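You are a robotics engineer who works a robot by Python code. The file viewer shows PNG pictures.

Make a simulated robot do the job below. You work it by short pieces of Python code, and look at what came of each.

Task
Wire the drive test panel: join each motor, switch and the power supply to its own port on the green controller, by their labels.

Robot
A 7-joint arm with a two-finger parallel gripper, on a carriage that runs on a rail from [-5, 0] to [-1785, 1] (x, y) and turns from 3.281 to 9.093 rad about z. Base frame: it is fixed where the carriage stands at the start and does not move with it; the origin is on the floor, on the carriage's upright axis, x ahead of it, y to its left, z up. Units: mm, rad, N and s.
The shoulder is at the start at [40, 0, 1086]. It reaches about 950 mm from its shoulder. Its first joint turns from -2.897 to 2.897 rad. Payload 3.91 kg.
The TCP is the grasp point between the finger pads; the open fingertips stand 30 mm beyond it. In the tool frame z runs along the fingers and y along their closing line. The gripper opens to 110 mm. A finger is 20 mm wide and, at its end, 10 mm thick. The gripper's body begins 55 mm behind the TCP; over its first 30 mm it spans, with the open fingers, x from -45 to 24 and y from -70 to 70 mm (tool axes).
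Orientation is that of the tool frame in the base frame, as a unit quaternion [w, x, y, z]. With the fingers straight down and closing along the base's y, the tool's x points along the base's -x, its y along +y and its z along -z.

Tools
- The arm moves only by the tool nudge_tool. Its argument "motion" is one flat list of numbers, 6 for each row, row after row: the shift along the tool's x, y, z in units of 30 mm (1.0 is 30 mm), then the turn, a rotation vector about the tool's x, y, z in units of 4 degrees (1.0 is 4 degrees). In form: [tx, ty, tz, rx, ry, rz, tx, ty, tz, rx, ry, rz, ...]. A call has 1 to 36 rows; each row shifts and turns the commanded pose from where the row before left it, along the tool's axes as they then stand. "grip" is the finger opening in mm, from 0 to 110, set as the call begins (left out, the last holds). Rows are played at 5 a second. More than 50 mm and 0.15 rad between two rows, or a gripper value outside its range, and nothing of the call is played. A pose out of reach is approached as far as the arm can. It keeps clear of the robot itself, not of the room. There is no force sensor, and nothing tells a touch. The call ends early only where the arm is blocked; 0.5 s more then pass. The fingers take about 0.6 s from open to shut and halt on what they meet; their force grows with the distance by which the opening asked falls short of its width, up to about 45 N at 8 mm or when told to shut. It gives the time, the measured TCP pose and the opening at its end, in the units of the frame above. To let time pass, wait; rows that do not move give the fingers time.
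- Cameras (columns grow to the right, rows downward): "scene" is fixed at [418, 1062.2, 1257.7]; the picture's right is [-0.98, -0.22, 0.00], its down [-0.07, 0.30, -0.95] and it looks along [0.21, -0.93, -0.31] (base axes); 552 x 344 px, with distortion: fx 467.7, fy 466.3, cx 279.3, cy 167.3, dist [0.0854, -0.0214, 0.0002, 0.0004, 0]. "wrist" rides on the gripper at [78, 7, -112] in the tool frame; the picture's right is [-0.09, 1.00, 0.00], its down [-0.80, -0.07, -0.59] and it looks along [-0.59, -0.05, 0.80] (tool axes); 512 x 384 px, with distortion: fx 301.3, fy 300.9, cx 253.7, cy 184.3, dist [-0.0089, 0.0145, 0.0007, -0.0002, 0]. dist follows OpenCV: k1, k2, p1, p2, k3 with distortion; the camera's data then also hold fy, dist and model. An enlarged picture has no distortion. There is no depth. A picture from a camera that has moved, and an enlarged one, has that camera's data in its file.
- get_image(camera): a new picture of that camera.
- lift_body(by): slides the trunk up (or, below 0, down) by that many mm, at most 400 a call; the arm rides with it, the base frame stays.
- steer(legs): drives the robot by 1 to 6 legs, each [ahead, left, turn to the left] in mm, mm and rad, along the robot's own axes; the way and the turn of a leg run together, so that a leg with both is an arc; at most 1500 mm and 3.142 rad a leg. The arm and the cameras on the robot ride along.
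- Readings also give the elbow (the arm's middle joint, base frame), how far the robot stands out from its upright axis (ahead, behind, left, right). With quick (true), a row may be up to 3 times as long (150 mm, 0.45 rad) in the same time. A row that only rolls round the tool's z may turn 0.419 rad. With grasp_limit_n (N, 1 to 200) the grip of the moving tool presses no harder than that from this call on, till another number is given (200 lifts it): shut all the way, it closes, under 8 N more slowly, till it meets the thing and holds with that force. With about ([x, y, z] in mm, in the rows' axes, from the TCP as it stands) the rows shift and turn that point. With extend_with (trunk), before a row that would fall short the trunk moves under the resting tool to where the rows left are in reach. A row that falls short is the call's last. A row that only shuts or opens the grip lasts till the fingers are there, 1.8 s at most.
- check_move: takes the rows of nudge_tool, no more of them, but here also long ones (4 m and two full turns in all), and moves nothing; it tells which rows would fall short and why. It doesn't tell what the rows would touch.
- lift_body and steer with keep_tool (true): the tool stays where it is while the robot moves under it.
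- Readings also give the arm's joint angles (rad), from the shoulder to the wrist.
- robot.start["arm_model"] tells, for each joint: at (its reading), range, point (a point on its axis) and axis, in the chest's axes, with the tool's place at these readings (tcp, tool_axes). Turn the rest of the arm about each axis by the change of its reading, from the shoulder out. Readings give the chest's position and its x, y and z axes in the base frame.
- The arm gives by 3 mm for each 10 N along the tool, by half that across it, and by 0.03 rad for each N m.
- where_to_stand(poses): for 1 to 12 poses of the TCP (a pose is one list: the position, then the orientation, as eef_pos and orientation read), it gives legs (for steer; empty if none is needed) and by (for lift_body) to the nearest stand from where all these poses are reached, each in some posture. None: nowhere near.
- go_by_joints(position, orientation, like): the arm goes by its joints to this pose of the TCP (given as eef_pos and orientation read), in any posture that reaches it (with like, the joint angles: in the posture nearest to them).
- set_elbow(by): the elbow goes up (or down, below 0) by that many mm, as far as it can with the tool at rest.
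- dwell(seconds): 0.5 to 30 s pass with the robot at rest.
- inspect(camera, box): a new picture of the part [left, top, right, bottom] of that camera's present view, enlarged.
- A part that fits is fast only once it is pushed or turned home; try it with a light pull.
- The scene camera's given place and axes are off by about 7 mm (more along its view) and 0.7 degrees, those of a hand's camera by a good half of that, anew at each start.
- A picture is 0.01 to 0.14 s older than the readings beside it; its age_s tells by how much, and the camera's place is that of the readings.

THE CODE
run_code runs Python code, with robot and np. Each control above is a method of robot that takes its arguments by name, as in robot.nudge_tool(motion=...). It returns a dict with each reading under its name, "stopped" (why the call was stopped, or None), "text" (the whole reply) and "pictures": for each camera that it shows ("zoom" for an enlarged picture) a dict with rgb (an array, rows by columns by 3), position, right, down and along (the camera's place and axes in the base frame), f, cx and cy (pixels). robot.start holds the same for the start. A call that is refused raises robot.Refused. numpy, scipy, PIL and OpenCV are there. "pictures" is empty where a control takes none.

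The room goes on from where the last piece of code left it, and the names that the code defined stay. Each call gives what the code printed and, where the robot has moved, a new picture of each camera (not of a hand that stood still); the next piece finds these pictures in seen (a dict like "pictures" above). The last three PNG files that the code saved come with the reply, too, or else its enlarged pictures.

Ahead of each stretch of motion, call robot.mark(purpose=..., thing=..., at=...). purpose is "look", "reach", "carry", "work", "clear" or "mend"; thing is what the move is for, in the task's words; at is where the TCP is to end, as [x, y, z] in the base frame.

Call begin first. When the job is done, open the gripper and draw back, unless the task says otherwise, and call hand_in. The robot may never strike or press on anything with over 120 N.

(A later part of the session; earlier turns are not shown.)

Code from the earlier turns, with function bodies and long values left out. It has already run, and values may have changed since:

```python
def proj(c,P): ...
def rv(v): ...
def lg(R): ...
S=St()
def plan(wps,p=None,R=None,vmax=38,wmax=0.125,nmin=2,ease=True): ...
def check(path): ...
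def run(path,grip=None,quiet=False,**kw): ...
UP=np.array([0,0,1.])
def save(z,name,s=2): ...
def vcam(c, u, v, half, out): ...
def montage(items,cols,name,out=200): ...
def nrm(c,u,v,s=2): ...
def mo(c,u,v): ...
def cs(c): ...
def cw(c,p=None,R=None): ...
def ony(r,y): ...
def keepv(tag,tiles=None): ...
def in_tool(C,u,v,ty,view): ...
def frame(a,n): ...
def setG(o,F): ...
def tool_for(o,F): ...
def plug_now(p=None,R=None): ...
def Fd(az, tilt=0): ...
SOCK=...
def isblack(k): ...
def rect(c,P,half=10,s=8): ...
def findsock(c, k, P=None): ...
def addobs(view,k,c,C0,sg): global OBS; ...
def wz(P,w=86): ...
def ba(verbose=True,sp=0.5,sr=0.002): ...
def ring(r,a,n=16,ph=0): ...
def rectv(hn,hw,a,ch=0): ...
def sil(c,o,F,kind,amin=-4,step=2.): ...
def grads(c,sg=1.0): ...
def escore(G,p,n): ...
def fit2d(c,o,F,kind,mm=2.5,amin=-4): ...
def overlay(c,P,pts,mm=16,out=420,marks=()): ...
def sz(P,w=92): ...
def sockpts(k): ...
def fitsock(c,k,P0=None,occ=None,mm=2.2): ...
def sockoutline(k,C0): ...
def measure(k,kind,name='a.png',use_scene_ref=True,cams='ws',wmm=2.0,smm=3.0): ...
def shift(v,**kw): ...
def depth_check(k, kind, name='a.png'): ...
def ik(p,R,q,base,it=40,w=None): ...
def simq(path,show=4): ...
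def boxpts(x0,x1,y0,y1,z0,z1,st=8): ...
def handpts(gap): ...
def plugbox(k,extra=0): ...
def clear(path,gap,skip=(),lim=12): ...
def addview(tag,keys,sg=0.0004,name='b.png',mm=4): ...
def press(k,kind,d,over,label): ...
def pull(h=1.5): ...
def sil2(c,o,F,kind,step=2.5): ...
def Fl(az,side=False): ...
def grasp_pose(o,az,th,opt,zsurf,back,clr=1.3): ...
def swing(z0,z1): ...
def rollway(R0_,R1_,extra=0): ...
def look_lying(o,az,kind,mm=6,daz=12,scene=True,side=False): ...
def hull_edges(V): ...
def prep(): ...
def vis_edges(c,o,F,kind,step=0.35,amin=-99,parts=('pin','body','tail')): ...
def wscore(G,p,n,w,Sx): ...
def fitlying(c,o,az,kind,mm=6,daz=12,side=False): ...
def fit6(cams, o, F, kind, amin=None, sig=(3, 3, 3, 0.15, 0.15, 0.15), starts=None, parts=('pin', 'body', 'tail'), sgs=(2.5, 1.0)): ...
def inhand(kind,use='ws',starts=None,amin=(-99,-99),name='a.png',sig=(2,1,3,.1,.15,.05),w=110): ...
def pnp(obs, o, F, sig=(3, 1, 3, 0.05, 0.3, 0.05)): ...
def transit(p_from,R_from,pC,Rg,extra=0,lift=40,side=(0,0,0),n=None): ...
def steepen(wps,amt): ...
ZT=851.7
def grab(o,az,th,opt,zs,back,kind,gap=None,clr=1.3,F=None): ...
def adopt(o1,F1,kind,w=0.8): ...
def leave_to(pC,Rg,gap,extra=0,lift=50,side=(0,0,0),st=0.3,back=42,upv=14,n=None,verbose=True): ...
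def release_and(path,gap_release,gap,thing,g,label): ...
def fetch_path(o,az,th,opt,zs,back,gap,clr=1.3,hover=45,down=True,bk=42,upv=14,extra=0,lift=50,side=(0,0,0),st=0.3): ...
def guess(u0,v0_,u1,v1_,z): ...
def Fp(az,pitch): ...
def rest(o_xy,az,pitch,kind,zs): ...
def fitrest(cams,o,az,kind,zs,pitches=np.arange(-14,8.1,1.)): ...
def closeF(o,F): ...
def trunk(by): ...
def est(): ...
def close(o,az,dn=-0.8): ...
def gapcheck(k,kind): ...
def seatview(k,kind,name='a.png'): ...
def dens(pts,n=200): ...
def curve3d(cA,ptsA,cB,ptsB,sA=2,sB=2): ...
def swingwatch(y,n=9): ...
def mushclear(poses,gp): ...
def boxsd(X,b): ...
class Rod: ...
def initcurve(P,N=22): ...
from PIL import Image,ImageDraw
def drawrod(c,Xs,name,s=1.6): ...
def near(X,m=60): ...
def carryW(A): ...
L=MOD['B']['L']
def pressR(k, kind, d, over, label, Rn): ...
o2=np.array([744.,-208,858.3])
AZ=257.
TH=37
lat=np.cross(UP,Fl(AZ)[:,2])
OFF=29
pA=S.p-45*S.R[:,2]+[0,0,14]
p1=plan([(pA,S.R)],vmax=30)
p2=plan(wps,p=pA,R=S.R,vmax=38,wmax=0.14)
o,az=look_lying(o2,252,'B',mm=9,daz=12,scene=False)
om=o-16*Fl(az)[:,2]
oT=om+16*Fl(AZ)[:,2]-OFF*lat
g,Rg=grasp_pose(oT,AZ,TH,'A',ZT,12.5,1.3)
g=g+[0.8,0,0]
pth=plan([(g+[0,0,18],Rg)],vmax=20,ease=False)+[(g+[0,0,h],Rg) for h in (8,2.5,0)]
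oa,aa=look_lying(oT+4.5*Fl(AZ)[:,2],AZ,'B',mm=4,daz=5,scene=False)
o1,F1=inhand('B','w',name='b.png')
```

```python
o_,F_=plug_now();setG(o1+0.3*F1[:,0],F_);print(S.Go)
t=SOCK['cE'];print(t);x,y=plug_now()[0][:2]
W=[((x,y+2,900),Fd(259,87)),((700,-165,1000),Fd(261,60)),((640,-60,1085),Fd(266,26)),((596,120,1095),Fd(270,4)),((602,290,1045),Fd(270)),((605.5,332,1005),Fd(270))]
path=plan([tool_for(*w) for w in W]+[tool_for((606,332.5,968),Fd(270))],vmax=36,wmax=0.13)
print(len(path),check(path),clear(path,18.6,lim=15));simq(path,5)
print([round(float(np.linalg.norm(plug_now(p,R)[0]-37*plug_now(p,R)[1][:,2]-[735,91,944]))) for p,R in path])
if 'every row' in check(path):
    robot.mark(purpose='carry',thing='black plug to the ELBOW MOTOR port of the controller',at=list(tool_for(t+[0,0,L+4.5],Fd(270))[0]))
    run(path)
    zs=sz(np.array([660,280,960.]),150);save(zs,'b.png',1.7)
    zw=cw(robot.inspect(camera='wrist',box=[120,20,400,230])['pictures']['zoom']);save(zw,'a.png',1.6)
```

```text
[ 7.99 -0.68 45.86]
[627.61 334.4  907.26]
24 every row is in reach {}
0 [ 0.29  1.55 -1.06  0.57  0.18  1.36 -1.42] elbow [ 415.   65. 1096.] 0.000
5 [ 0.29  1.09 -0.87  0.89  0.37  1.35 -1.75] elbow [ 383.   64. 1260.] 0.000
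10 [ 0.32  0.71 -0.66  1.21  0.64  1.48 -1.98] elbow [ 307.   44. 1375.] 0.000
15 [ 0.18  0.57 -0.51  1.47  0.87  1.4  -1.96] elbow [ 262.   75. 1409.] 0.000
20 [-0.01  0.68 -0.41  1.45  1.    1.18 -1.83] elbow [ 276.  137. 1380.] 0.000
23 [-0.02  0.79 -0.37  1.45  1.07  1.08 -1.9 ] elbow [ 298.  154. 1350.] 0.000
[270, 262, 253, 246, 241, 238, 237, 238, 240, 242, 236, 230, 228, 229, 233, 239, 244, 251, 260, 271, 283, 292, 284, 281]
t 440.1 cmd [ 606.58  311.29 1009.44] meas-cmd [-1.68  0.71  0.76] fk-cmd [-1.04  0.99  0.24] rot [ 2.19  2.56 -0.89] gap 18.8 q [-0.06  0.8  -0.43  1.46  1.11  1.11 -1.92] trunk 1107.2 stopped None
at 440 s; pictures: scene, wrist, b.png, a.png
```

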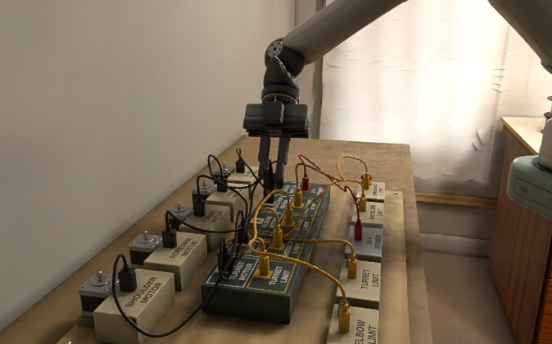

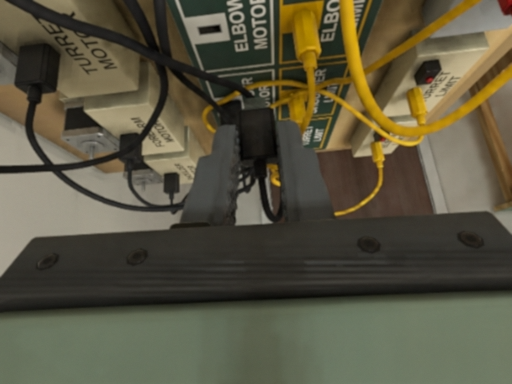

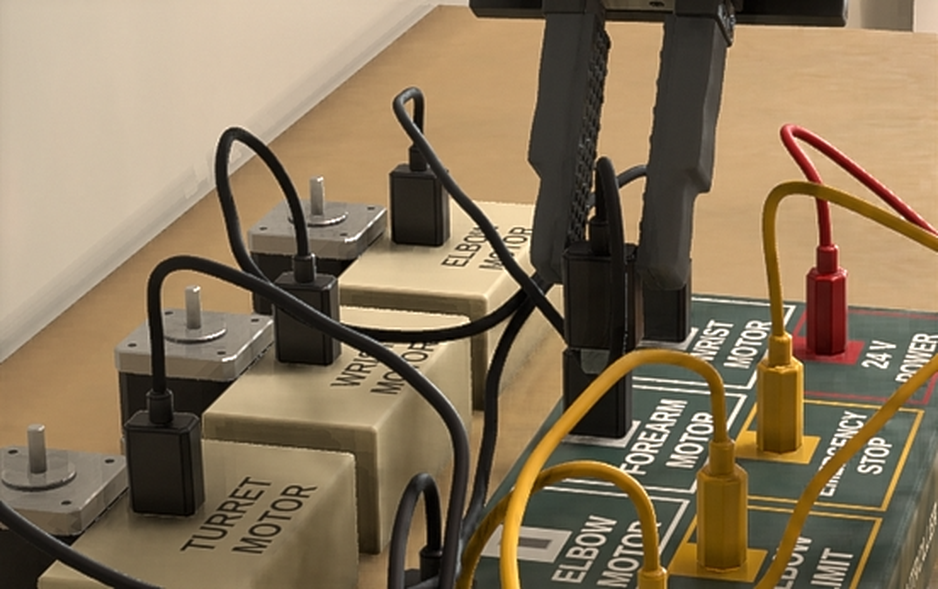

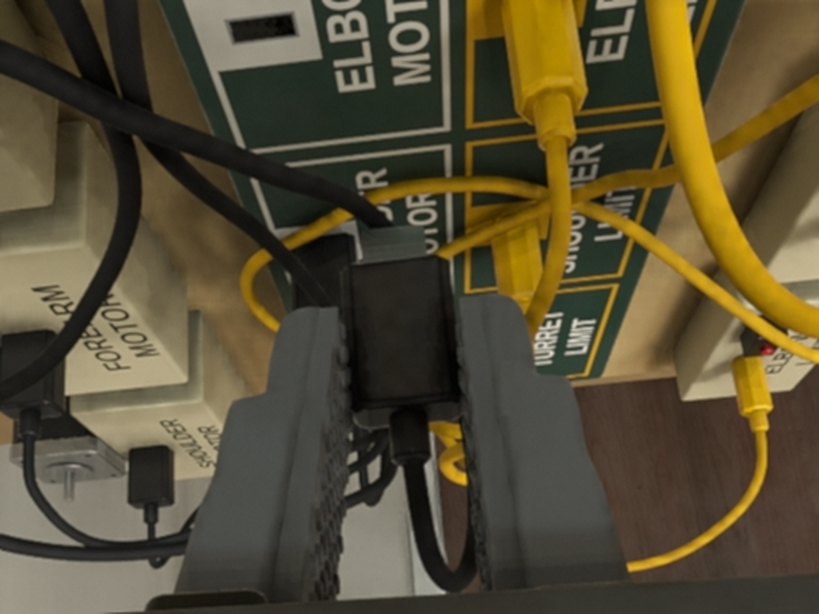

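```python
print('E');curve3d(zw,[(385,220),(340,192),(270,170),(200,145),(100,105),(0,55)],zs,[(606,160),(618,220),(626,290),(622,345),(605,365),(585,355),(565,335),(535,295),(490,235),(440,170),(405,115)],1.6,1.7)
print('W');curve3d(zw,[(55,0),(90,70),(120,150),(127,210),(100,290),(50,360),(0,395)],zs,[(645,170),(560,260),(520,305),(470,330),(400,335),(330,325),(260,280),(230,220),(222,160)],1.6,1.7)
print('F');curve3d(zw,[(120,0),(130,80),(160,150),(230,210),(290,260),(325,300)],zs,[(570,270),(545,290),(510,335),(490,400),(487,470),(475,530),(455,580)],1.6,1.7)
print(plug_now()[0])
zs5=sz(np.array([612,338,968.]),50);save(zs5,'a.png',1.6)
im=np.array(Image.open('a.png')).astype(float);Image.fromarray(np.uint8(255*(im/255)**0.55)).save('a.png')
```

```text
E
(385, 220) [[606.0, 302.0, 976.0], [607.0, 327.0, 960.0]]
(340, 192) [[611.0, 286.0, 981.0], [614.0, 318.0, 959.0]]
(270, 170) [[617.0, 270.0, 989.0], [624.0, 306.0, 962.0]]
(200, 145) [[622.0, 258.0, 994.0], [632.0, 295.0, 964.0]]
(100, 105) [[642.0, 282.0, 967.0]]
(0, 55) [[650.0, 270.0, 968.0]]
W
(55, 0) [[646.0, 275.0, 955.0]]
(90, 70) [[645.0, 285.0, 957.0]]
(120, 150) [[646.0, 300.0, 960.0]]
(127, 210) [[650.0, 313.0, 961.0]]
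(100, 290) [[661.0, 330.0, 966.0]]
(50, 360) [[677.0, 344.0, 972.0]]
(0, 395) [[689.0, 347.0, 977.0]]
F
(120, 0) [[635.0, 269.0, 963.0], [647.0, 302.0, 928.0]]
(130, 80) [[640.0, 287.0, 959.0], [645.0, 300.0, 946.0]]
(160, 150) [[641.0, 303.0, 957.0]]
(230, 210) [[630.0, 302.0, 972.0], [637.0, 334.0, 949.0]]
(290, 260) [[621.0, 305.0, 979.0], [630.0, 360.0, 945.0]]
(325, 300) [[618.0, 314.0, 982.0], [625.0, 380.0, 946.0], [627.0, 407.0, 930.0]]
[606.  332.5 968. ]
at 440 s; pictures: a.png
```

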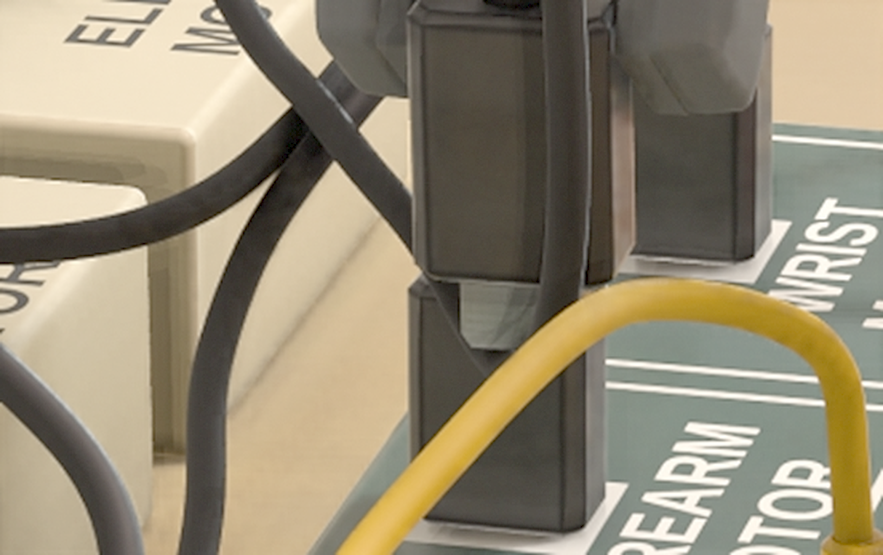

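```python
class Rod2(Rod):
    def E(s,y,hand,boxes):
        e,g_=Rod.E(s,y,hand,boxes);a,ta,b,tb=s.ends();X=np.r_[[a],y.reshape(-1,3),[b]];G=np.zeros_like(X);kc=0.5
        n=len(X)-1
        for f in (0,1/3,2/3):
            M=X[:-3]*(1-f)+X[1:-2]*f;Gm=np.zeros_like(M);Y=(M-s.B[0])@s.B[1]
            for bx in ((-6.7,6.7,-10,10,-27.5,0),(-1.9,1.9,-6.7,6.7,-1,9.5)):
                d_,gg=boxsd(Y,bx);p_=np.minimum(d_-2,0);e+=0.5*kc*(p_**2).sum();Gm+=kc*(p_[:,None]*gg)@s.B[1].T
            d_,gg=boxsd(M,(630,660,270,295,900,s.sup));p_=np.minimum(d_-2,0);e+=0.5*0.02*(p_**2).sum();Gm+=0.02*p_[:,None]*gg
            G[:-3]+=Gm*(1-f);G[1:-2]+=Gm*f
        return e,g_+G[1:-1].ravel()
HB=[(-10,10,9.4,22,-55,30),(-10,10,-22,-9.4,-55,30),(-45,24,-70,70,-150,-55),(50,100,-15,25,-135,-95)]
X0,Lc=initcurve([(735,91,944),(735,92,965),(720,125,985),(685,200,975),(650,270,968),(624,306,962),(607,329,955),(595,365,962),(590,385,990),(596,370,1022),(604,342,1025),(606,332.5,1005)],30);print(Lc)
def strand(rod):
    Q,_=initcurve(rod.X,300);o_=rod.B[0];i=np.where((Q[:-1,1]<o_[1])&(Q[1:,1]>=o_[1]))[0][0];j=Q[:,1].argmax()
    return (Q[i]-o_).round(),(Q[j]-o_).round(),round(np.degrees(rod.tw))
rod=Rod2(X0,(SOCK['mE'],Fd(270)),plug_now(),412,78,tw=0);rod.sup=963
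rod.relax((S.p,S.R),near(rod.X,25),500);print(strand(rod));Xa=rod.X.copy()
def simpath(rod,poses,it=120):
    for p,R in poses:
        B=plug_now(p,R);dB=(B[0]-37*B[1][:,2])-rod.X[-1];rod.X=rod.X+np.linspace(0,1,rod.N+1)[:,None]**3*dB;rod.B=B
        rod.relax((p,R),near(rod.X,25),it);print(B[0].round(),round(np.degrees(np.arctan2(B[1][1,0],B[1][0,0])))%360,strand(rod))
simpath(rod,[tool_for((606,332.5,968),Fd(a_)) for a_ in (260,250,240,230,220)],250);Xb=rod.X.copy()
simpath(rod,[tool_for((606+6*s_,332.5,968-43*s_),Fd(220)) for s_ in np.linspace(0.2,1,5)],200);Xc=rod.X.copy()
simpath(rod,[tool_for((612+15*s_,333,925-3*s_),Fd(220+50*s_)) for s_ in np.linspace(1/8,1,8)],200);Xd=rod.X.copy()
drawrod(zs,[Xa,Xb,Xc,Xd],'a.png',1.7)
```

```text
465.8418877793416
(array([ 0., -0., 38.]), array([ 0.,  0., 37.]), 153)
[606. 332. 968.] 260 (array([ 0., -0., 38.]), array([ 0.,  0., 37.]), 98)
[606. 332. 968.] 250 (array([ 0., -0., 38.]), array([ 0.,  0., 37.]), 119)
[606. 332. 968.] 240 (array([ 0., -0., 38.]), array([ 0.,  0., 37.]), 131)
Traceback (most recent call last):
  File "code188", line 23, in <module>
    simpath(rod,[tool_for((606,332.5,968),Fd(a_)) for a_ in (260,250,240,230,220)],250);Xb=rod.X.copy()
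    ~~~~~~~^^^^^^^^^^^^^^^^^^^^^^^^^^^^^^^^^^^^^^^^^^^^^^^^^^^^^^^^^^^^^^^^^^^^^^^^^^^^
  File "code188", line 22, in simpath
    rod.relax((p,R),near(rod.X,25),it);print(B[0].round(),round(np.degrees(np.arctan2(B[1][1,0],B[1][0,0])))%360,strand(rod))
                                                                                                                 ~~~~~~^^^^^
  File "code188", line 15, in strand
    Q,_=initcurve(rod.X,300);o_=rod.B[0];i=np.where((Q[:-1,1]<o_[1])&(Q[1:,1]>=o_[1]))[0][0];j=Q[:,1].argmax()
                                           ~~~~~~~~~~~~~~~~~~~~~~~~~~~~~~~~~~~~~~~~~~~~~~^^^
IndexError: index 0 is out of bounds for axis 0 with size 0
at 440 s; pictures: none, as the robot has not moved
```

```python
pth=plan([tool_for((606,332.5,968),Fd(a_)) for a_ in (255,240,222)],vmax=25,wmax=0.12)
print(len(pth),check(pth),clear(pth,18.8,lim=15))
robot.mark(purpose='mend',thing='swing the cable loop out from under the black plug',at=list(pth[-1][0]))
run(pth)
zs=sz(np.array([625,320,975.]),92);save(zs,'b.png',1.6)
zw=cw(robot.inspect(camera='wrist',box=[120,20,400,230])['pictures']['zoom']);save(zw,'a.png',1.6)
def gam(name,g_=0.6):
    im=np.array(Image.open(name)).astype(float);Image.fromarray(np.uint8(255*(im/255)**g_)).save(name)
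gam('a.png');gam('b.png')
```

```text
9 every row is in reach {}
t 442.4 cmd [ 590.62  317.87 1009.44] meas-cmd [-1.72  1.33  1.26] fk-cmd [-0.87  1.92  1.13] rot [-2.35  1.89 -3.42] gap 18.8 q [-0.33  0.63 -0.52  1.81  1.38  0.47 -1.43] trunk 1107.4 stopped None
at 442 s; pictures: scene, wrist, a.png, b.png
```

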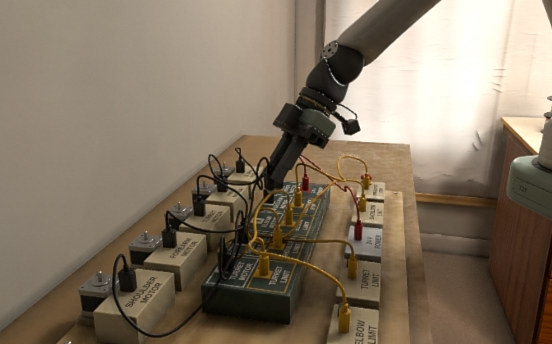

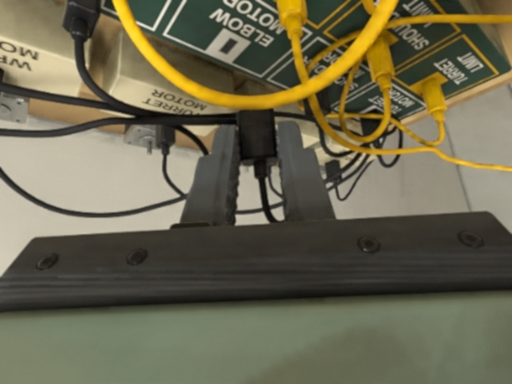

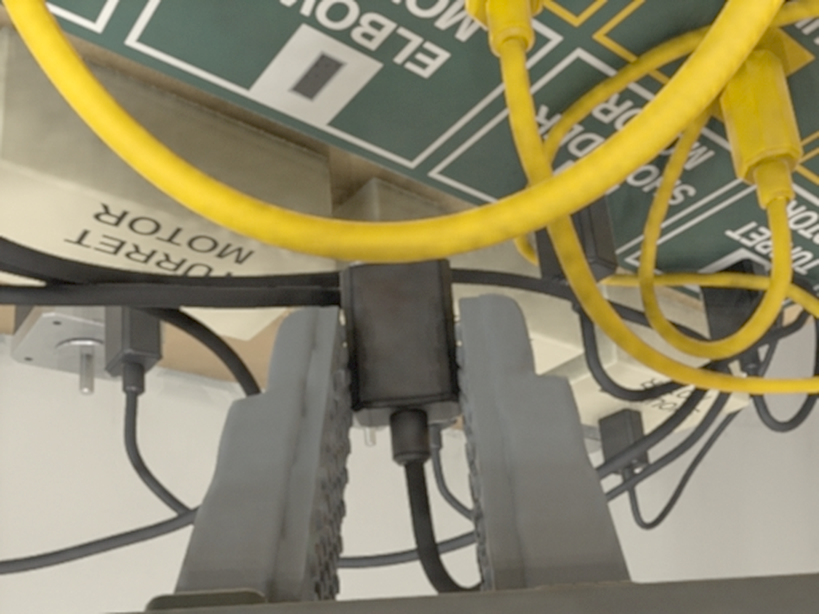

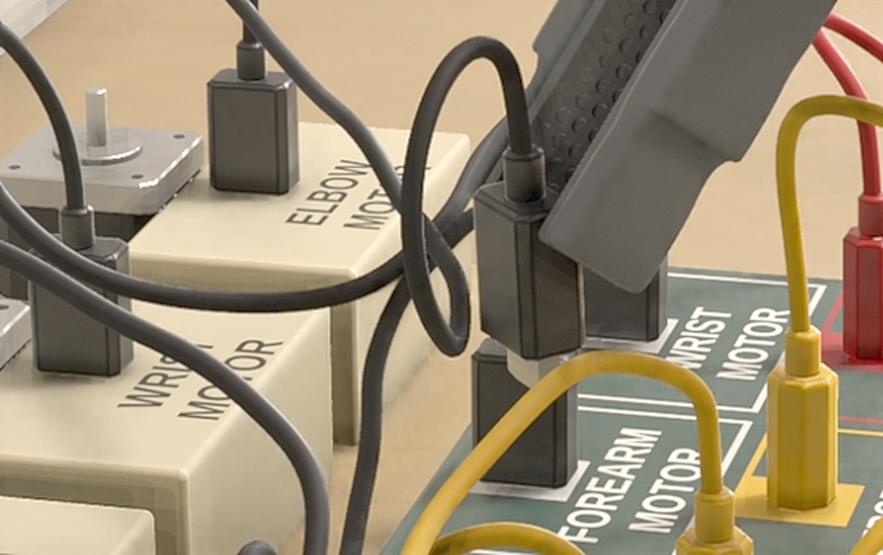

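```python
print('E');curve3d(zw,[(0,295),(100,295),(200,295),(330,295),(450,590),(420,530)],zs,[(230,0),(300,80),(380,165),(420,225),(455,270),(462,320),(455,345),(430,310),(413,250),(420,130),(450,60),(480,45),(515,75),(520,140)],1.6,1.6)
print('F');curve3d(zw,[(0,255),(60,272),(200,280),(330,280),(460,275),(560,290)],zs,[(480,215),(440,245),(400,300),(375,370),(365,470),(352,550)],1.6,1.6)
for a_ in (222,240,255,270):
    print(a_,clear([tool_for((x_,333,z_),Fd(a_)) for x_,z_ in ((606,950),(608,935),(612,925),(620,922))],18.8,lim=14))
```

```text
E
(0, 295) [[644.0, 273.0, 970.0], [644.0, 273.0, 970.0], [623.0, 267.0, 983.0]]
(100, 295) [[636.0, 288.0, 970.0], [639.0, 289.0, 968.0]]
(200, 295) [[627.0, 303.0, 970.0], [633.0, 306.0, 966.0]]
(330, 295) [[620.0, 327.0, 967.0], [622.0, 328.0, 965.0]]
(450, 590) [[633.0, 363.0, 1021.0], [617.0, 348.0, 1025.0], [609.0, 341.0, 1026.0]]
(420, 530) [[629.0, 352.0, 1010.0], [621.0, 346.0, 1012.0], [606.0, 333.0, 1017.0]]
F
(0, 255) [[632.0, 270.0, 969.0]]
(60, 272) [[629.0, 278.0, 972.0], [635.0, 280.0, 968.0]]
(200, 280) [[639.0, 309.0, 959.0]]
(330, 280) [[634.0, 338.0, 953.0]]
(460, 275) [[627.0, 370.0, 946.0]]
(560, 290) []
222 {('finger', 'plugcEL'): (2.7, 3)}
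240 {('finger', 'plugcEL'): (4.8, 1)}
255 {('finger', 'plugcEL'): (8.3, 1)}
270 {('finger', 'plugcEL'): (10.8, 1)}
at 442 s; pictures: none, as the robot has not moved
```

```python
W=[((606.5,332.5,951),Fd(226)),((607,332.5,937),Fd(250)),((610,332.5,926.5),Fd(268)),((619,332.7,922.8),Fd(270)),(t+[1.2,-1.2,L+4.3],Fd(270))]
pth=plan([tool_for(*w) for w in W],vmax=9,wmax=0.12)
print(len(pth),check(pth),clear(pth,18.8,lim=14))
robot.mark(purpose='carry',thing='black plug to the ELBOW MOTOR port of the controller',at=list(pth[-1][0]))
run(pth)
zs=sz(t+[0,0,25],80);save(zs,'b.png',1.6)
zw=cw(robot.inspect(camera='wrist',box=[170,50,350,185])['pictures']['zoom']);save(zw,'a.png',1.6)
gam('a.png');gam('b.png')
```

```text
12 every row is in reach {('finger', 'plugcEL'): (5.5, 4)}
t 445.2 cmd [629.4  311.99 962.49] meas-cmd [-1.9   0.31  0.31] fk-cmd [-0.37  1.28  0.81] rot [ 1.65 -1.47 -6.7 ] gap 18.8 q [-0.03  0.92 -0.41  1.37  1.15  1.09 -1.95] trunk 1107.0 stopped None
at 445 s; pictures: scene, wrist, a.png, b.png
```

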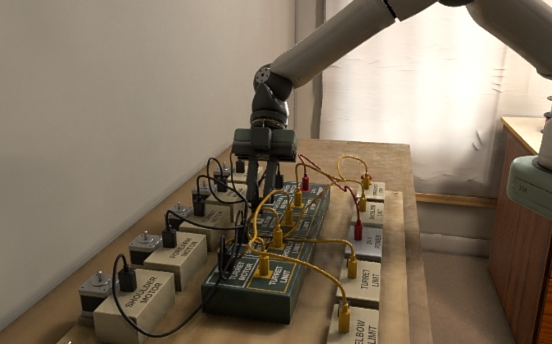

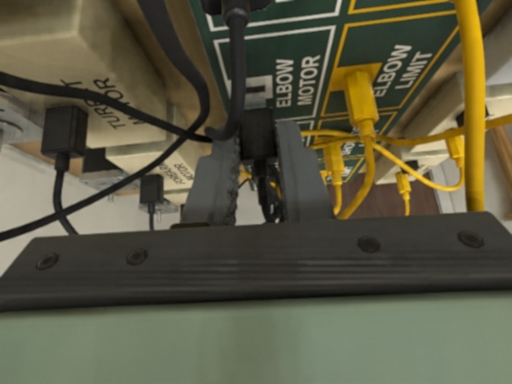

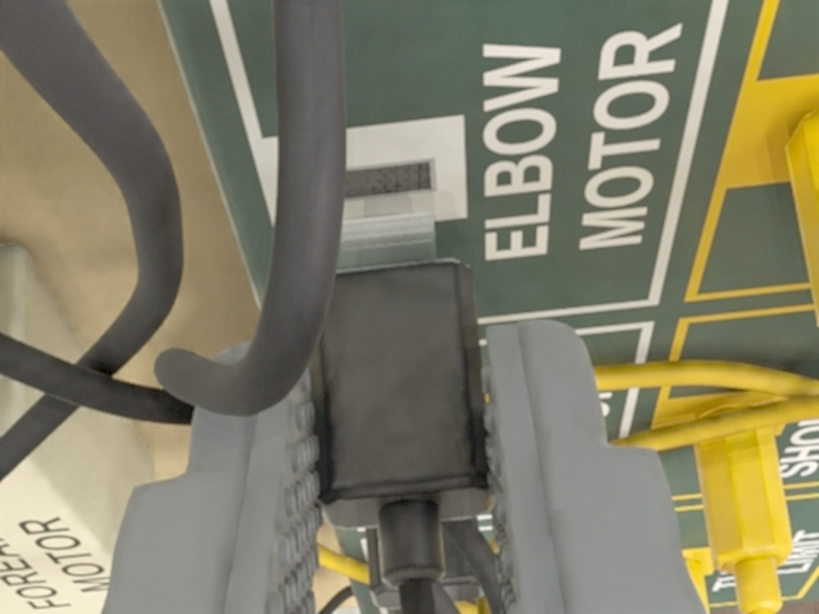

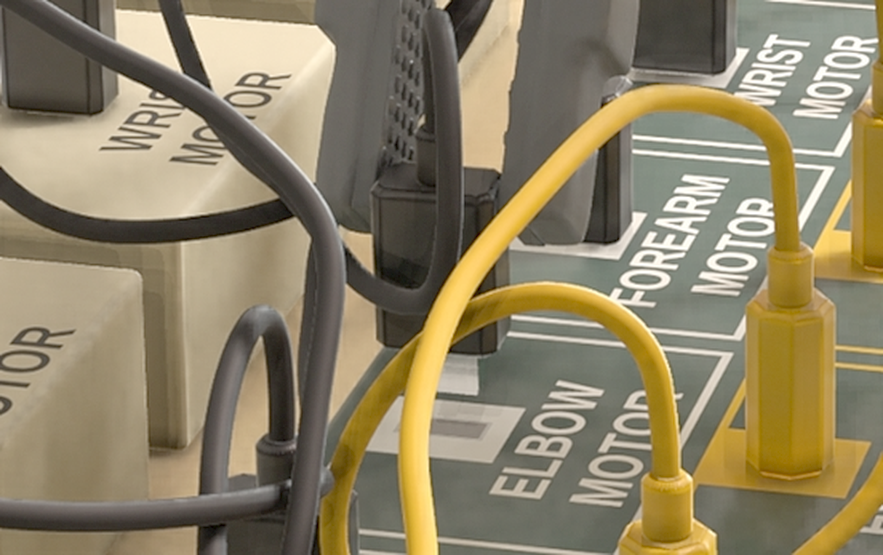

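```python
d=measure('cE','B',wmm=2.5,smm=3,name='c.png')
Image.open('c.png').resize((1260,630),Image.LANCZOS).save('c.png');gam('c.png',0.7)
o1,F1=inhand('B','ws',name='b.png');gam('b.png',0.7)
```

```text
w plug shift mm [ 0.12 -0.07] socket shift mm [-1.65 -1.82]
s plug shift mm [ 1.19 -1.32] socket shift mm [0.01 0.05]
tip - socket [-0.3  -0.65  6.17] correction [-1.5   0.55  1.87] resid [-0.09  0.02  0.08  0.03]
shift [ 1.    0.82 -0.75] turn deg [-0.48  0.94 -3.11]
at 445 s; pictures: c.png, b.png
```

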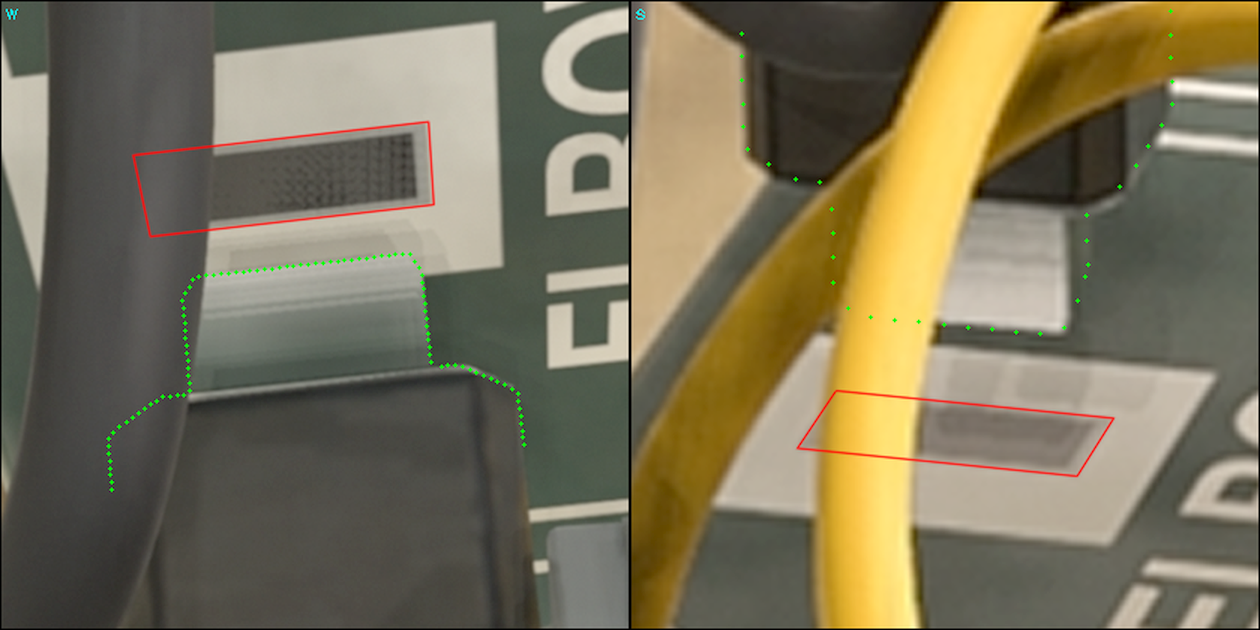

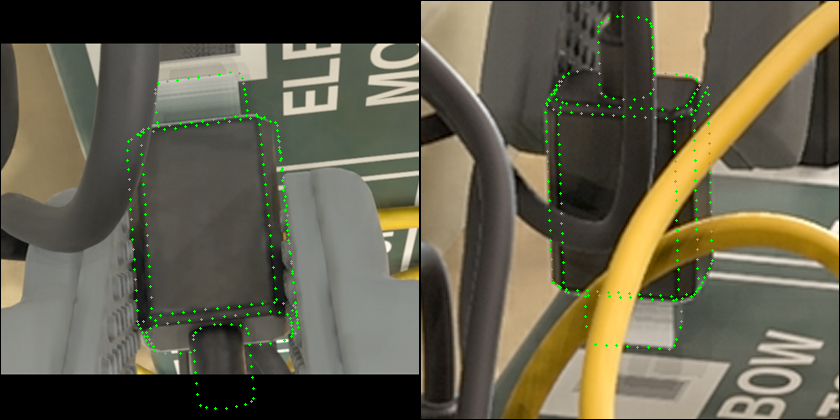

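```python
press('cE','B',d,6.6,'black plug into the ELBOW MOTOR port of the controller')
seatview('cE','B');Image.open('a.png').resize((1190,595),Image.LANCZOS).save('a.png');gam('a.png',0.65)
```

```text
t 446.9 cmd [629.69 312.64 940.22] meas-cmd [-1.89 -0.34  7.68] fk-cmd [-1.04 -0.84  6.5 ] rot [11.11 -2.8  -2.82] gap 18.8 q [-0.01  0.94 -0.39  1.37  1.17  1.07 -1.97] trunk 1106.6 stopped None
gap -0.2
at 447 s; pictures: scene, wrist, a.png
```

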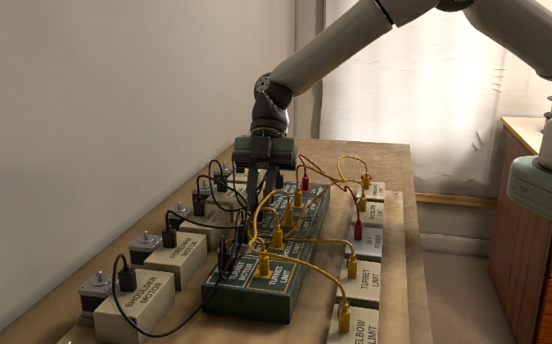

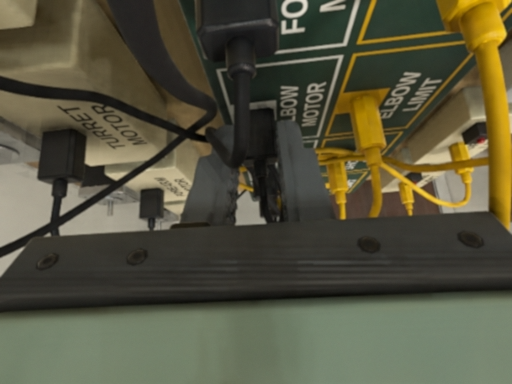

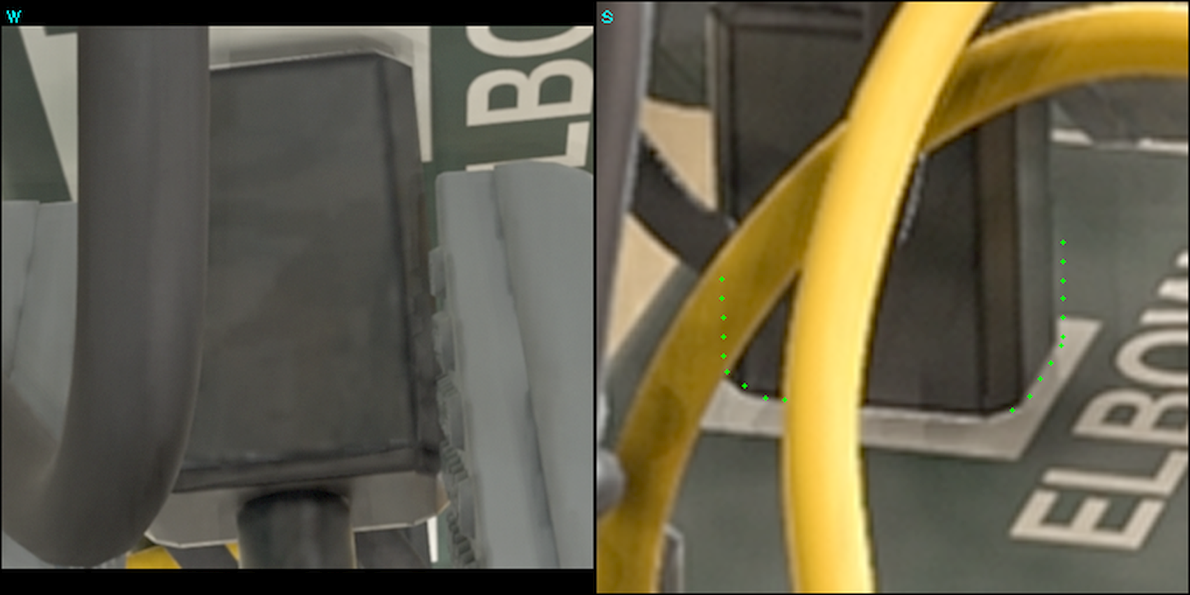

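```python
pull(1.7);gp=gapcheck('cE','B');print('gap',gp);plugbox('cE',10)
seatview('cE','B');Image.open('a.png').resize((1020,510),Image.LANCZOS).save('a.png');gam('a.png',0.65)
if gp<0.7:
    pA=S.p-80*S.R[:,2]+[0,0,40]
    robot.mark(purpose='clear',thing='black plug in the ELBOW MOTOR port',at=list(pA))
    run([(S.p,S.R)],grip=26,quiet=True)
    run(plan([(S.p-30*S.R[:,2]+[0,0,6],S.R),(pA,S.R)],vmax=28))
    save(sz(np.array([640,300,950.]),170),'b.png',1.7)
```

```text
t 447.6 cmd [629.69 312.64 948.52] meas-cmd [-1.79  0.16 -0.22] fk-cmd [-1.77  1.2  -1.22] rot [ 0.3  -2.81 -7.13] gap 18.8 q [-0.02  0.94 -0.39  1.37  1.16  1.07 -1.96] trunk 1106.1 stopped None
gap -0.2
gap -0.2
t 450.0 cmd [ 631.64  264.49 1052.38] meas-cmd [-1.54 -0.19  1.42] fk-cmd [ 1.31 -0.15  0.24] rot [ 2.18 -0.12 -1.79] gap 25.6 q [ 0.    0.79 -0.48  1.36  1.07  1.24 -1.89] trunk 1106.7 stopped None
at 450 s; pictures: scene, wrist, a.png, b.png
```

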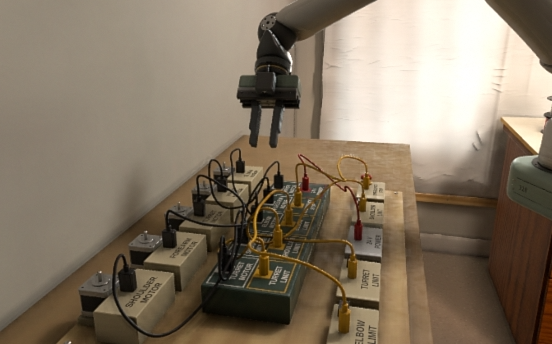

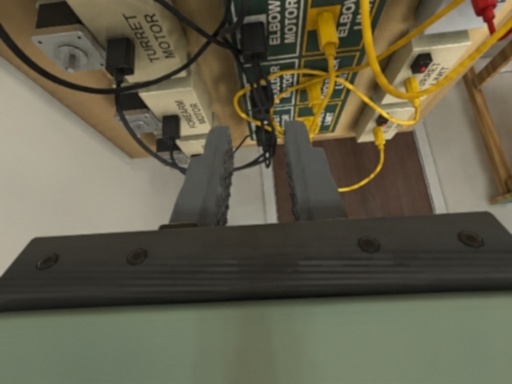

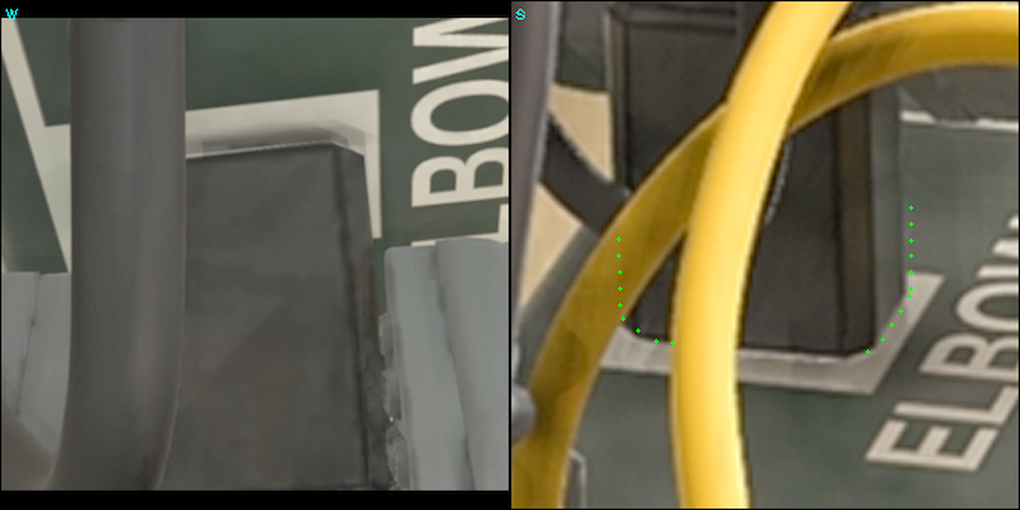

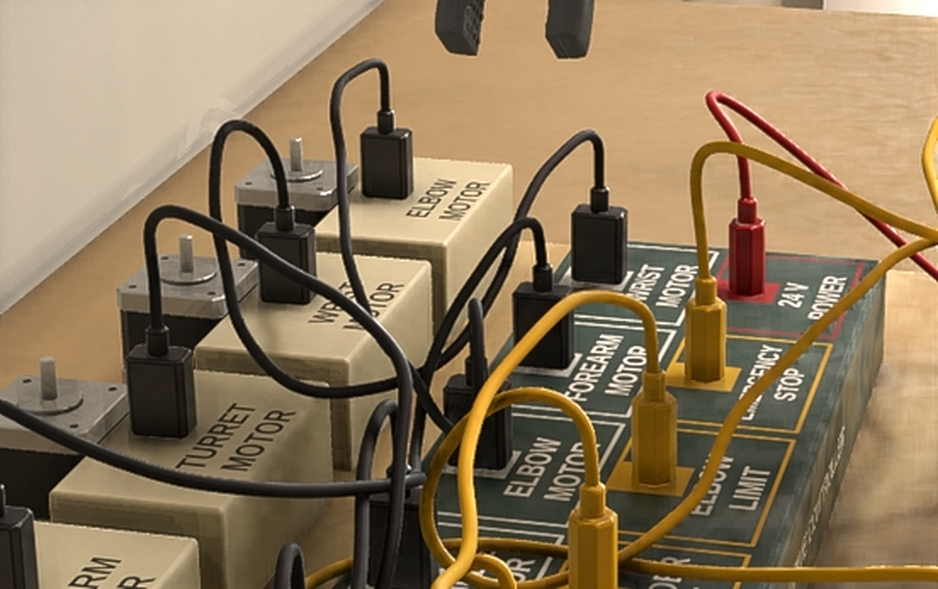

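```python
Rn=rv(swing(S.R[:,2],np.array([0,0.17,-0.985])))@S.R
pth=plan([(np.array([590,200,1140.]),S.R@rv(0.5*lg(S.R.T@Rn))),(np.array([520,110,1200.]),Rn)],vmax=38,wmax=0.13)
print(len(pth),check(pth))
robot.mark(purpose='clear',thing='wired panel',at=list(pth[-1][0]))
run(pth,grip=80)
items=[]
for k in ['cW','cF','cE','cS','cT','cP','cES','cEL','cSL','cTL','mE','mW','mT','mF','mS','sES','sSL','sP','sTL','sEL']:
    kind='B' if isblack(k) else ('R' if k in('cP','sP') else 'Y');F=Fd(270)
    c=sz(SOCK[k]+[0,0,14]);p,n,X,part=sil(c,SOCK[k],F,kind,-40);m=~part;G=grads(c);kk=c['f']/((SOCK[k]-c['position'])@c['along'])
    hs=np.arange(-1.5,6,0.1);J=proj(c,SOCK[k]+UP)[0]-proj(c,SOCK[k])[0]
    Sx=np.array([h*J+[du*kk,0] for h in hs for du in np.arange(-.6,.61,.2)]);j=escore(G,p[m][None]+Sx[:,None],n[m][None]).mean(1).argmax()
    print(k,round(float(hs[j//7]),1),end='; ')
    items.append((k,overlay(c,SOCK[k]+[0,0,14],p[m][::2],mm=27,out=280)))
montage(items[:10],5,'a.png',280);montage(items[10:],5,'b.png',280);gam('a.png',0.7);gam('b.png',0.7)
```

```text
8 every row is in reach
t 451.9 cmd [ 520.  110. 1200.] meas-cmd [-1.7  1.9  0.1] fk-cmd [-1.04  0.37  0.67] rot [6.07 0.09 2.55] gap 80.2 q [-0.23  0.33 -0.79  1.6   0.42  1.33 -1.69] trunk 1106.6 stopped None
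cW -0.1; cF -0.4; cE -0.4; cS -0.2; cT -0.1; cP -0.3; cES 0.1; cEL 0.0; cSL 0.2; cTL -0.3; mE -0.2; mW 0.1; mT 0.2; mF 0.0; mS 0.0; sES 0.1; sSL 0.1; sP 0.1; sTL 0.0; sEL -0.2;
at 452 s; pictures: scene, wrist, a.png, b.png
```

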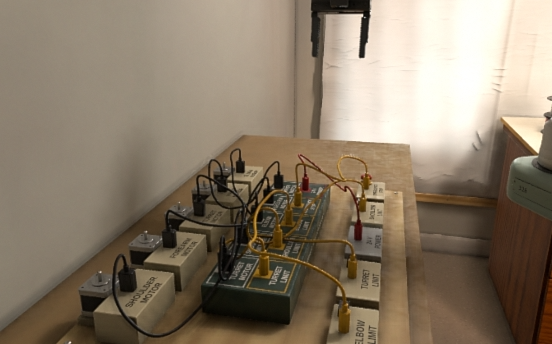

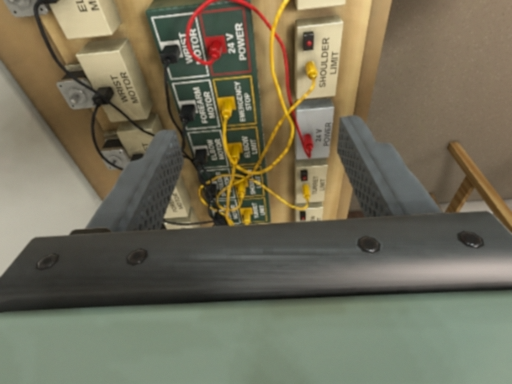

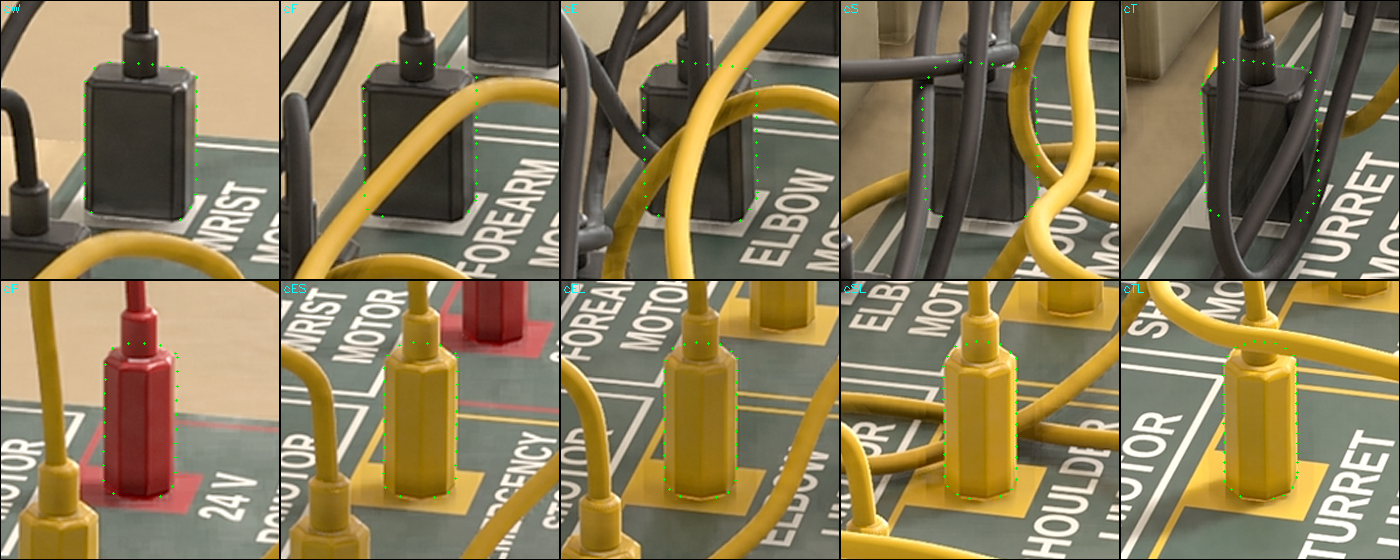

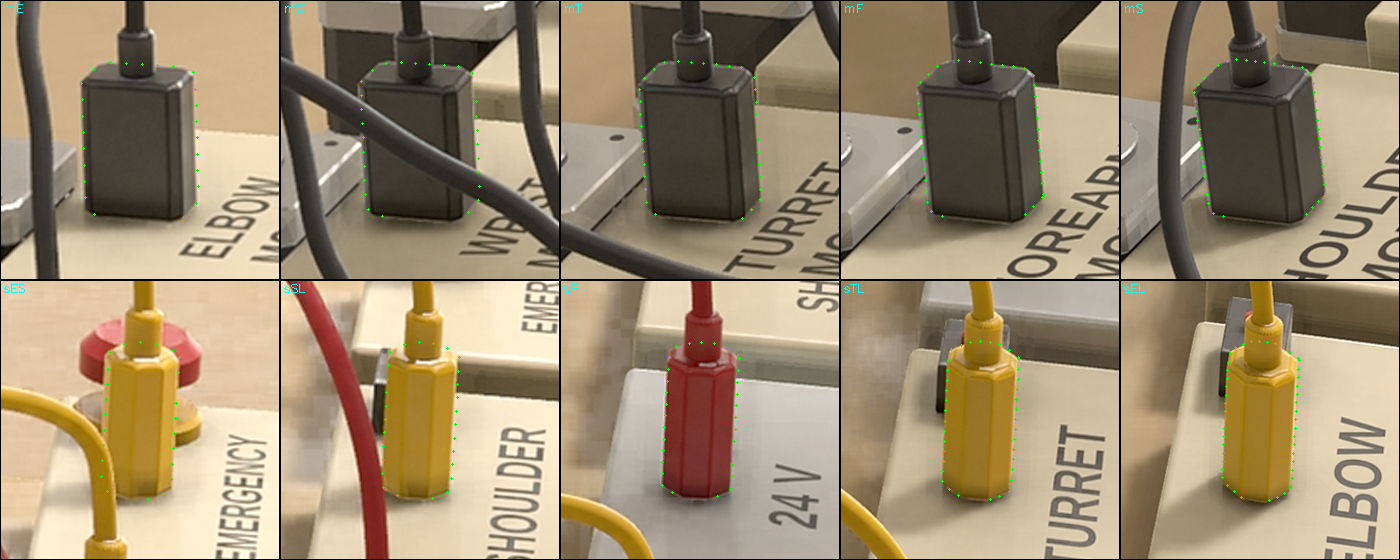

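Request:
hand_in()

```text
Handed in.
```

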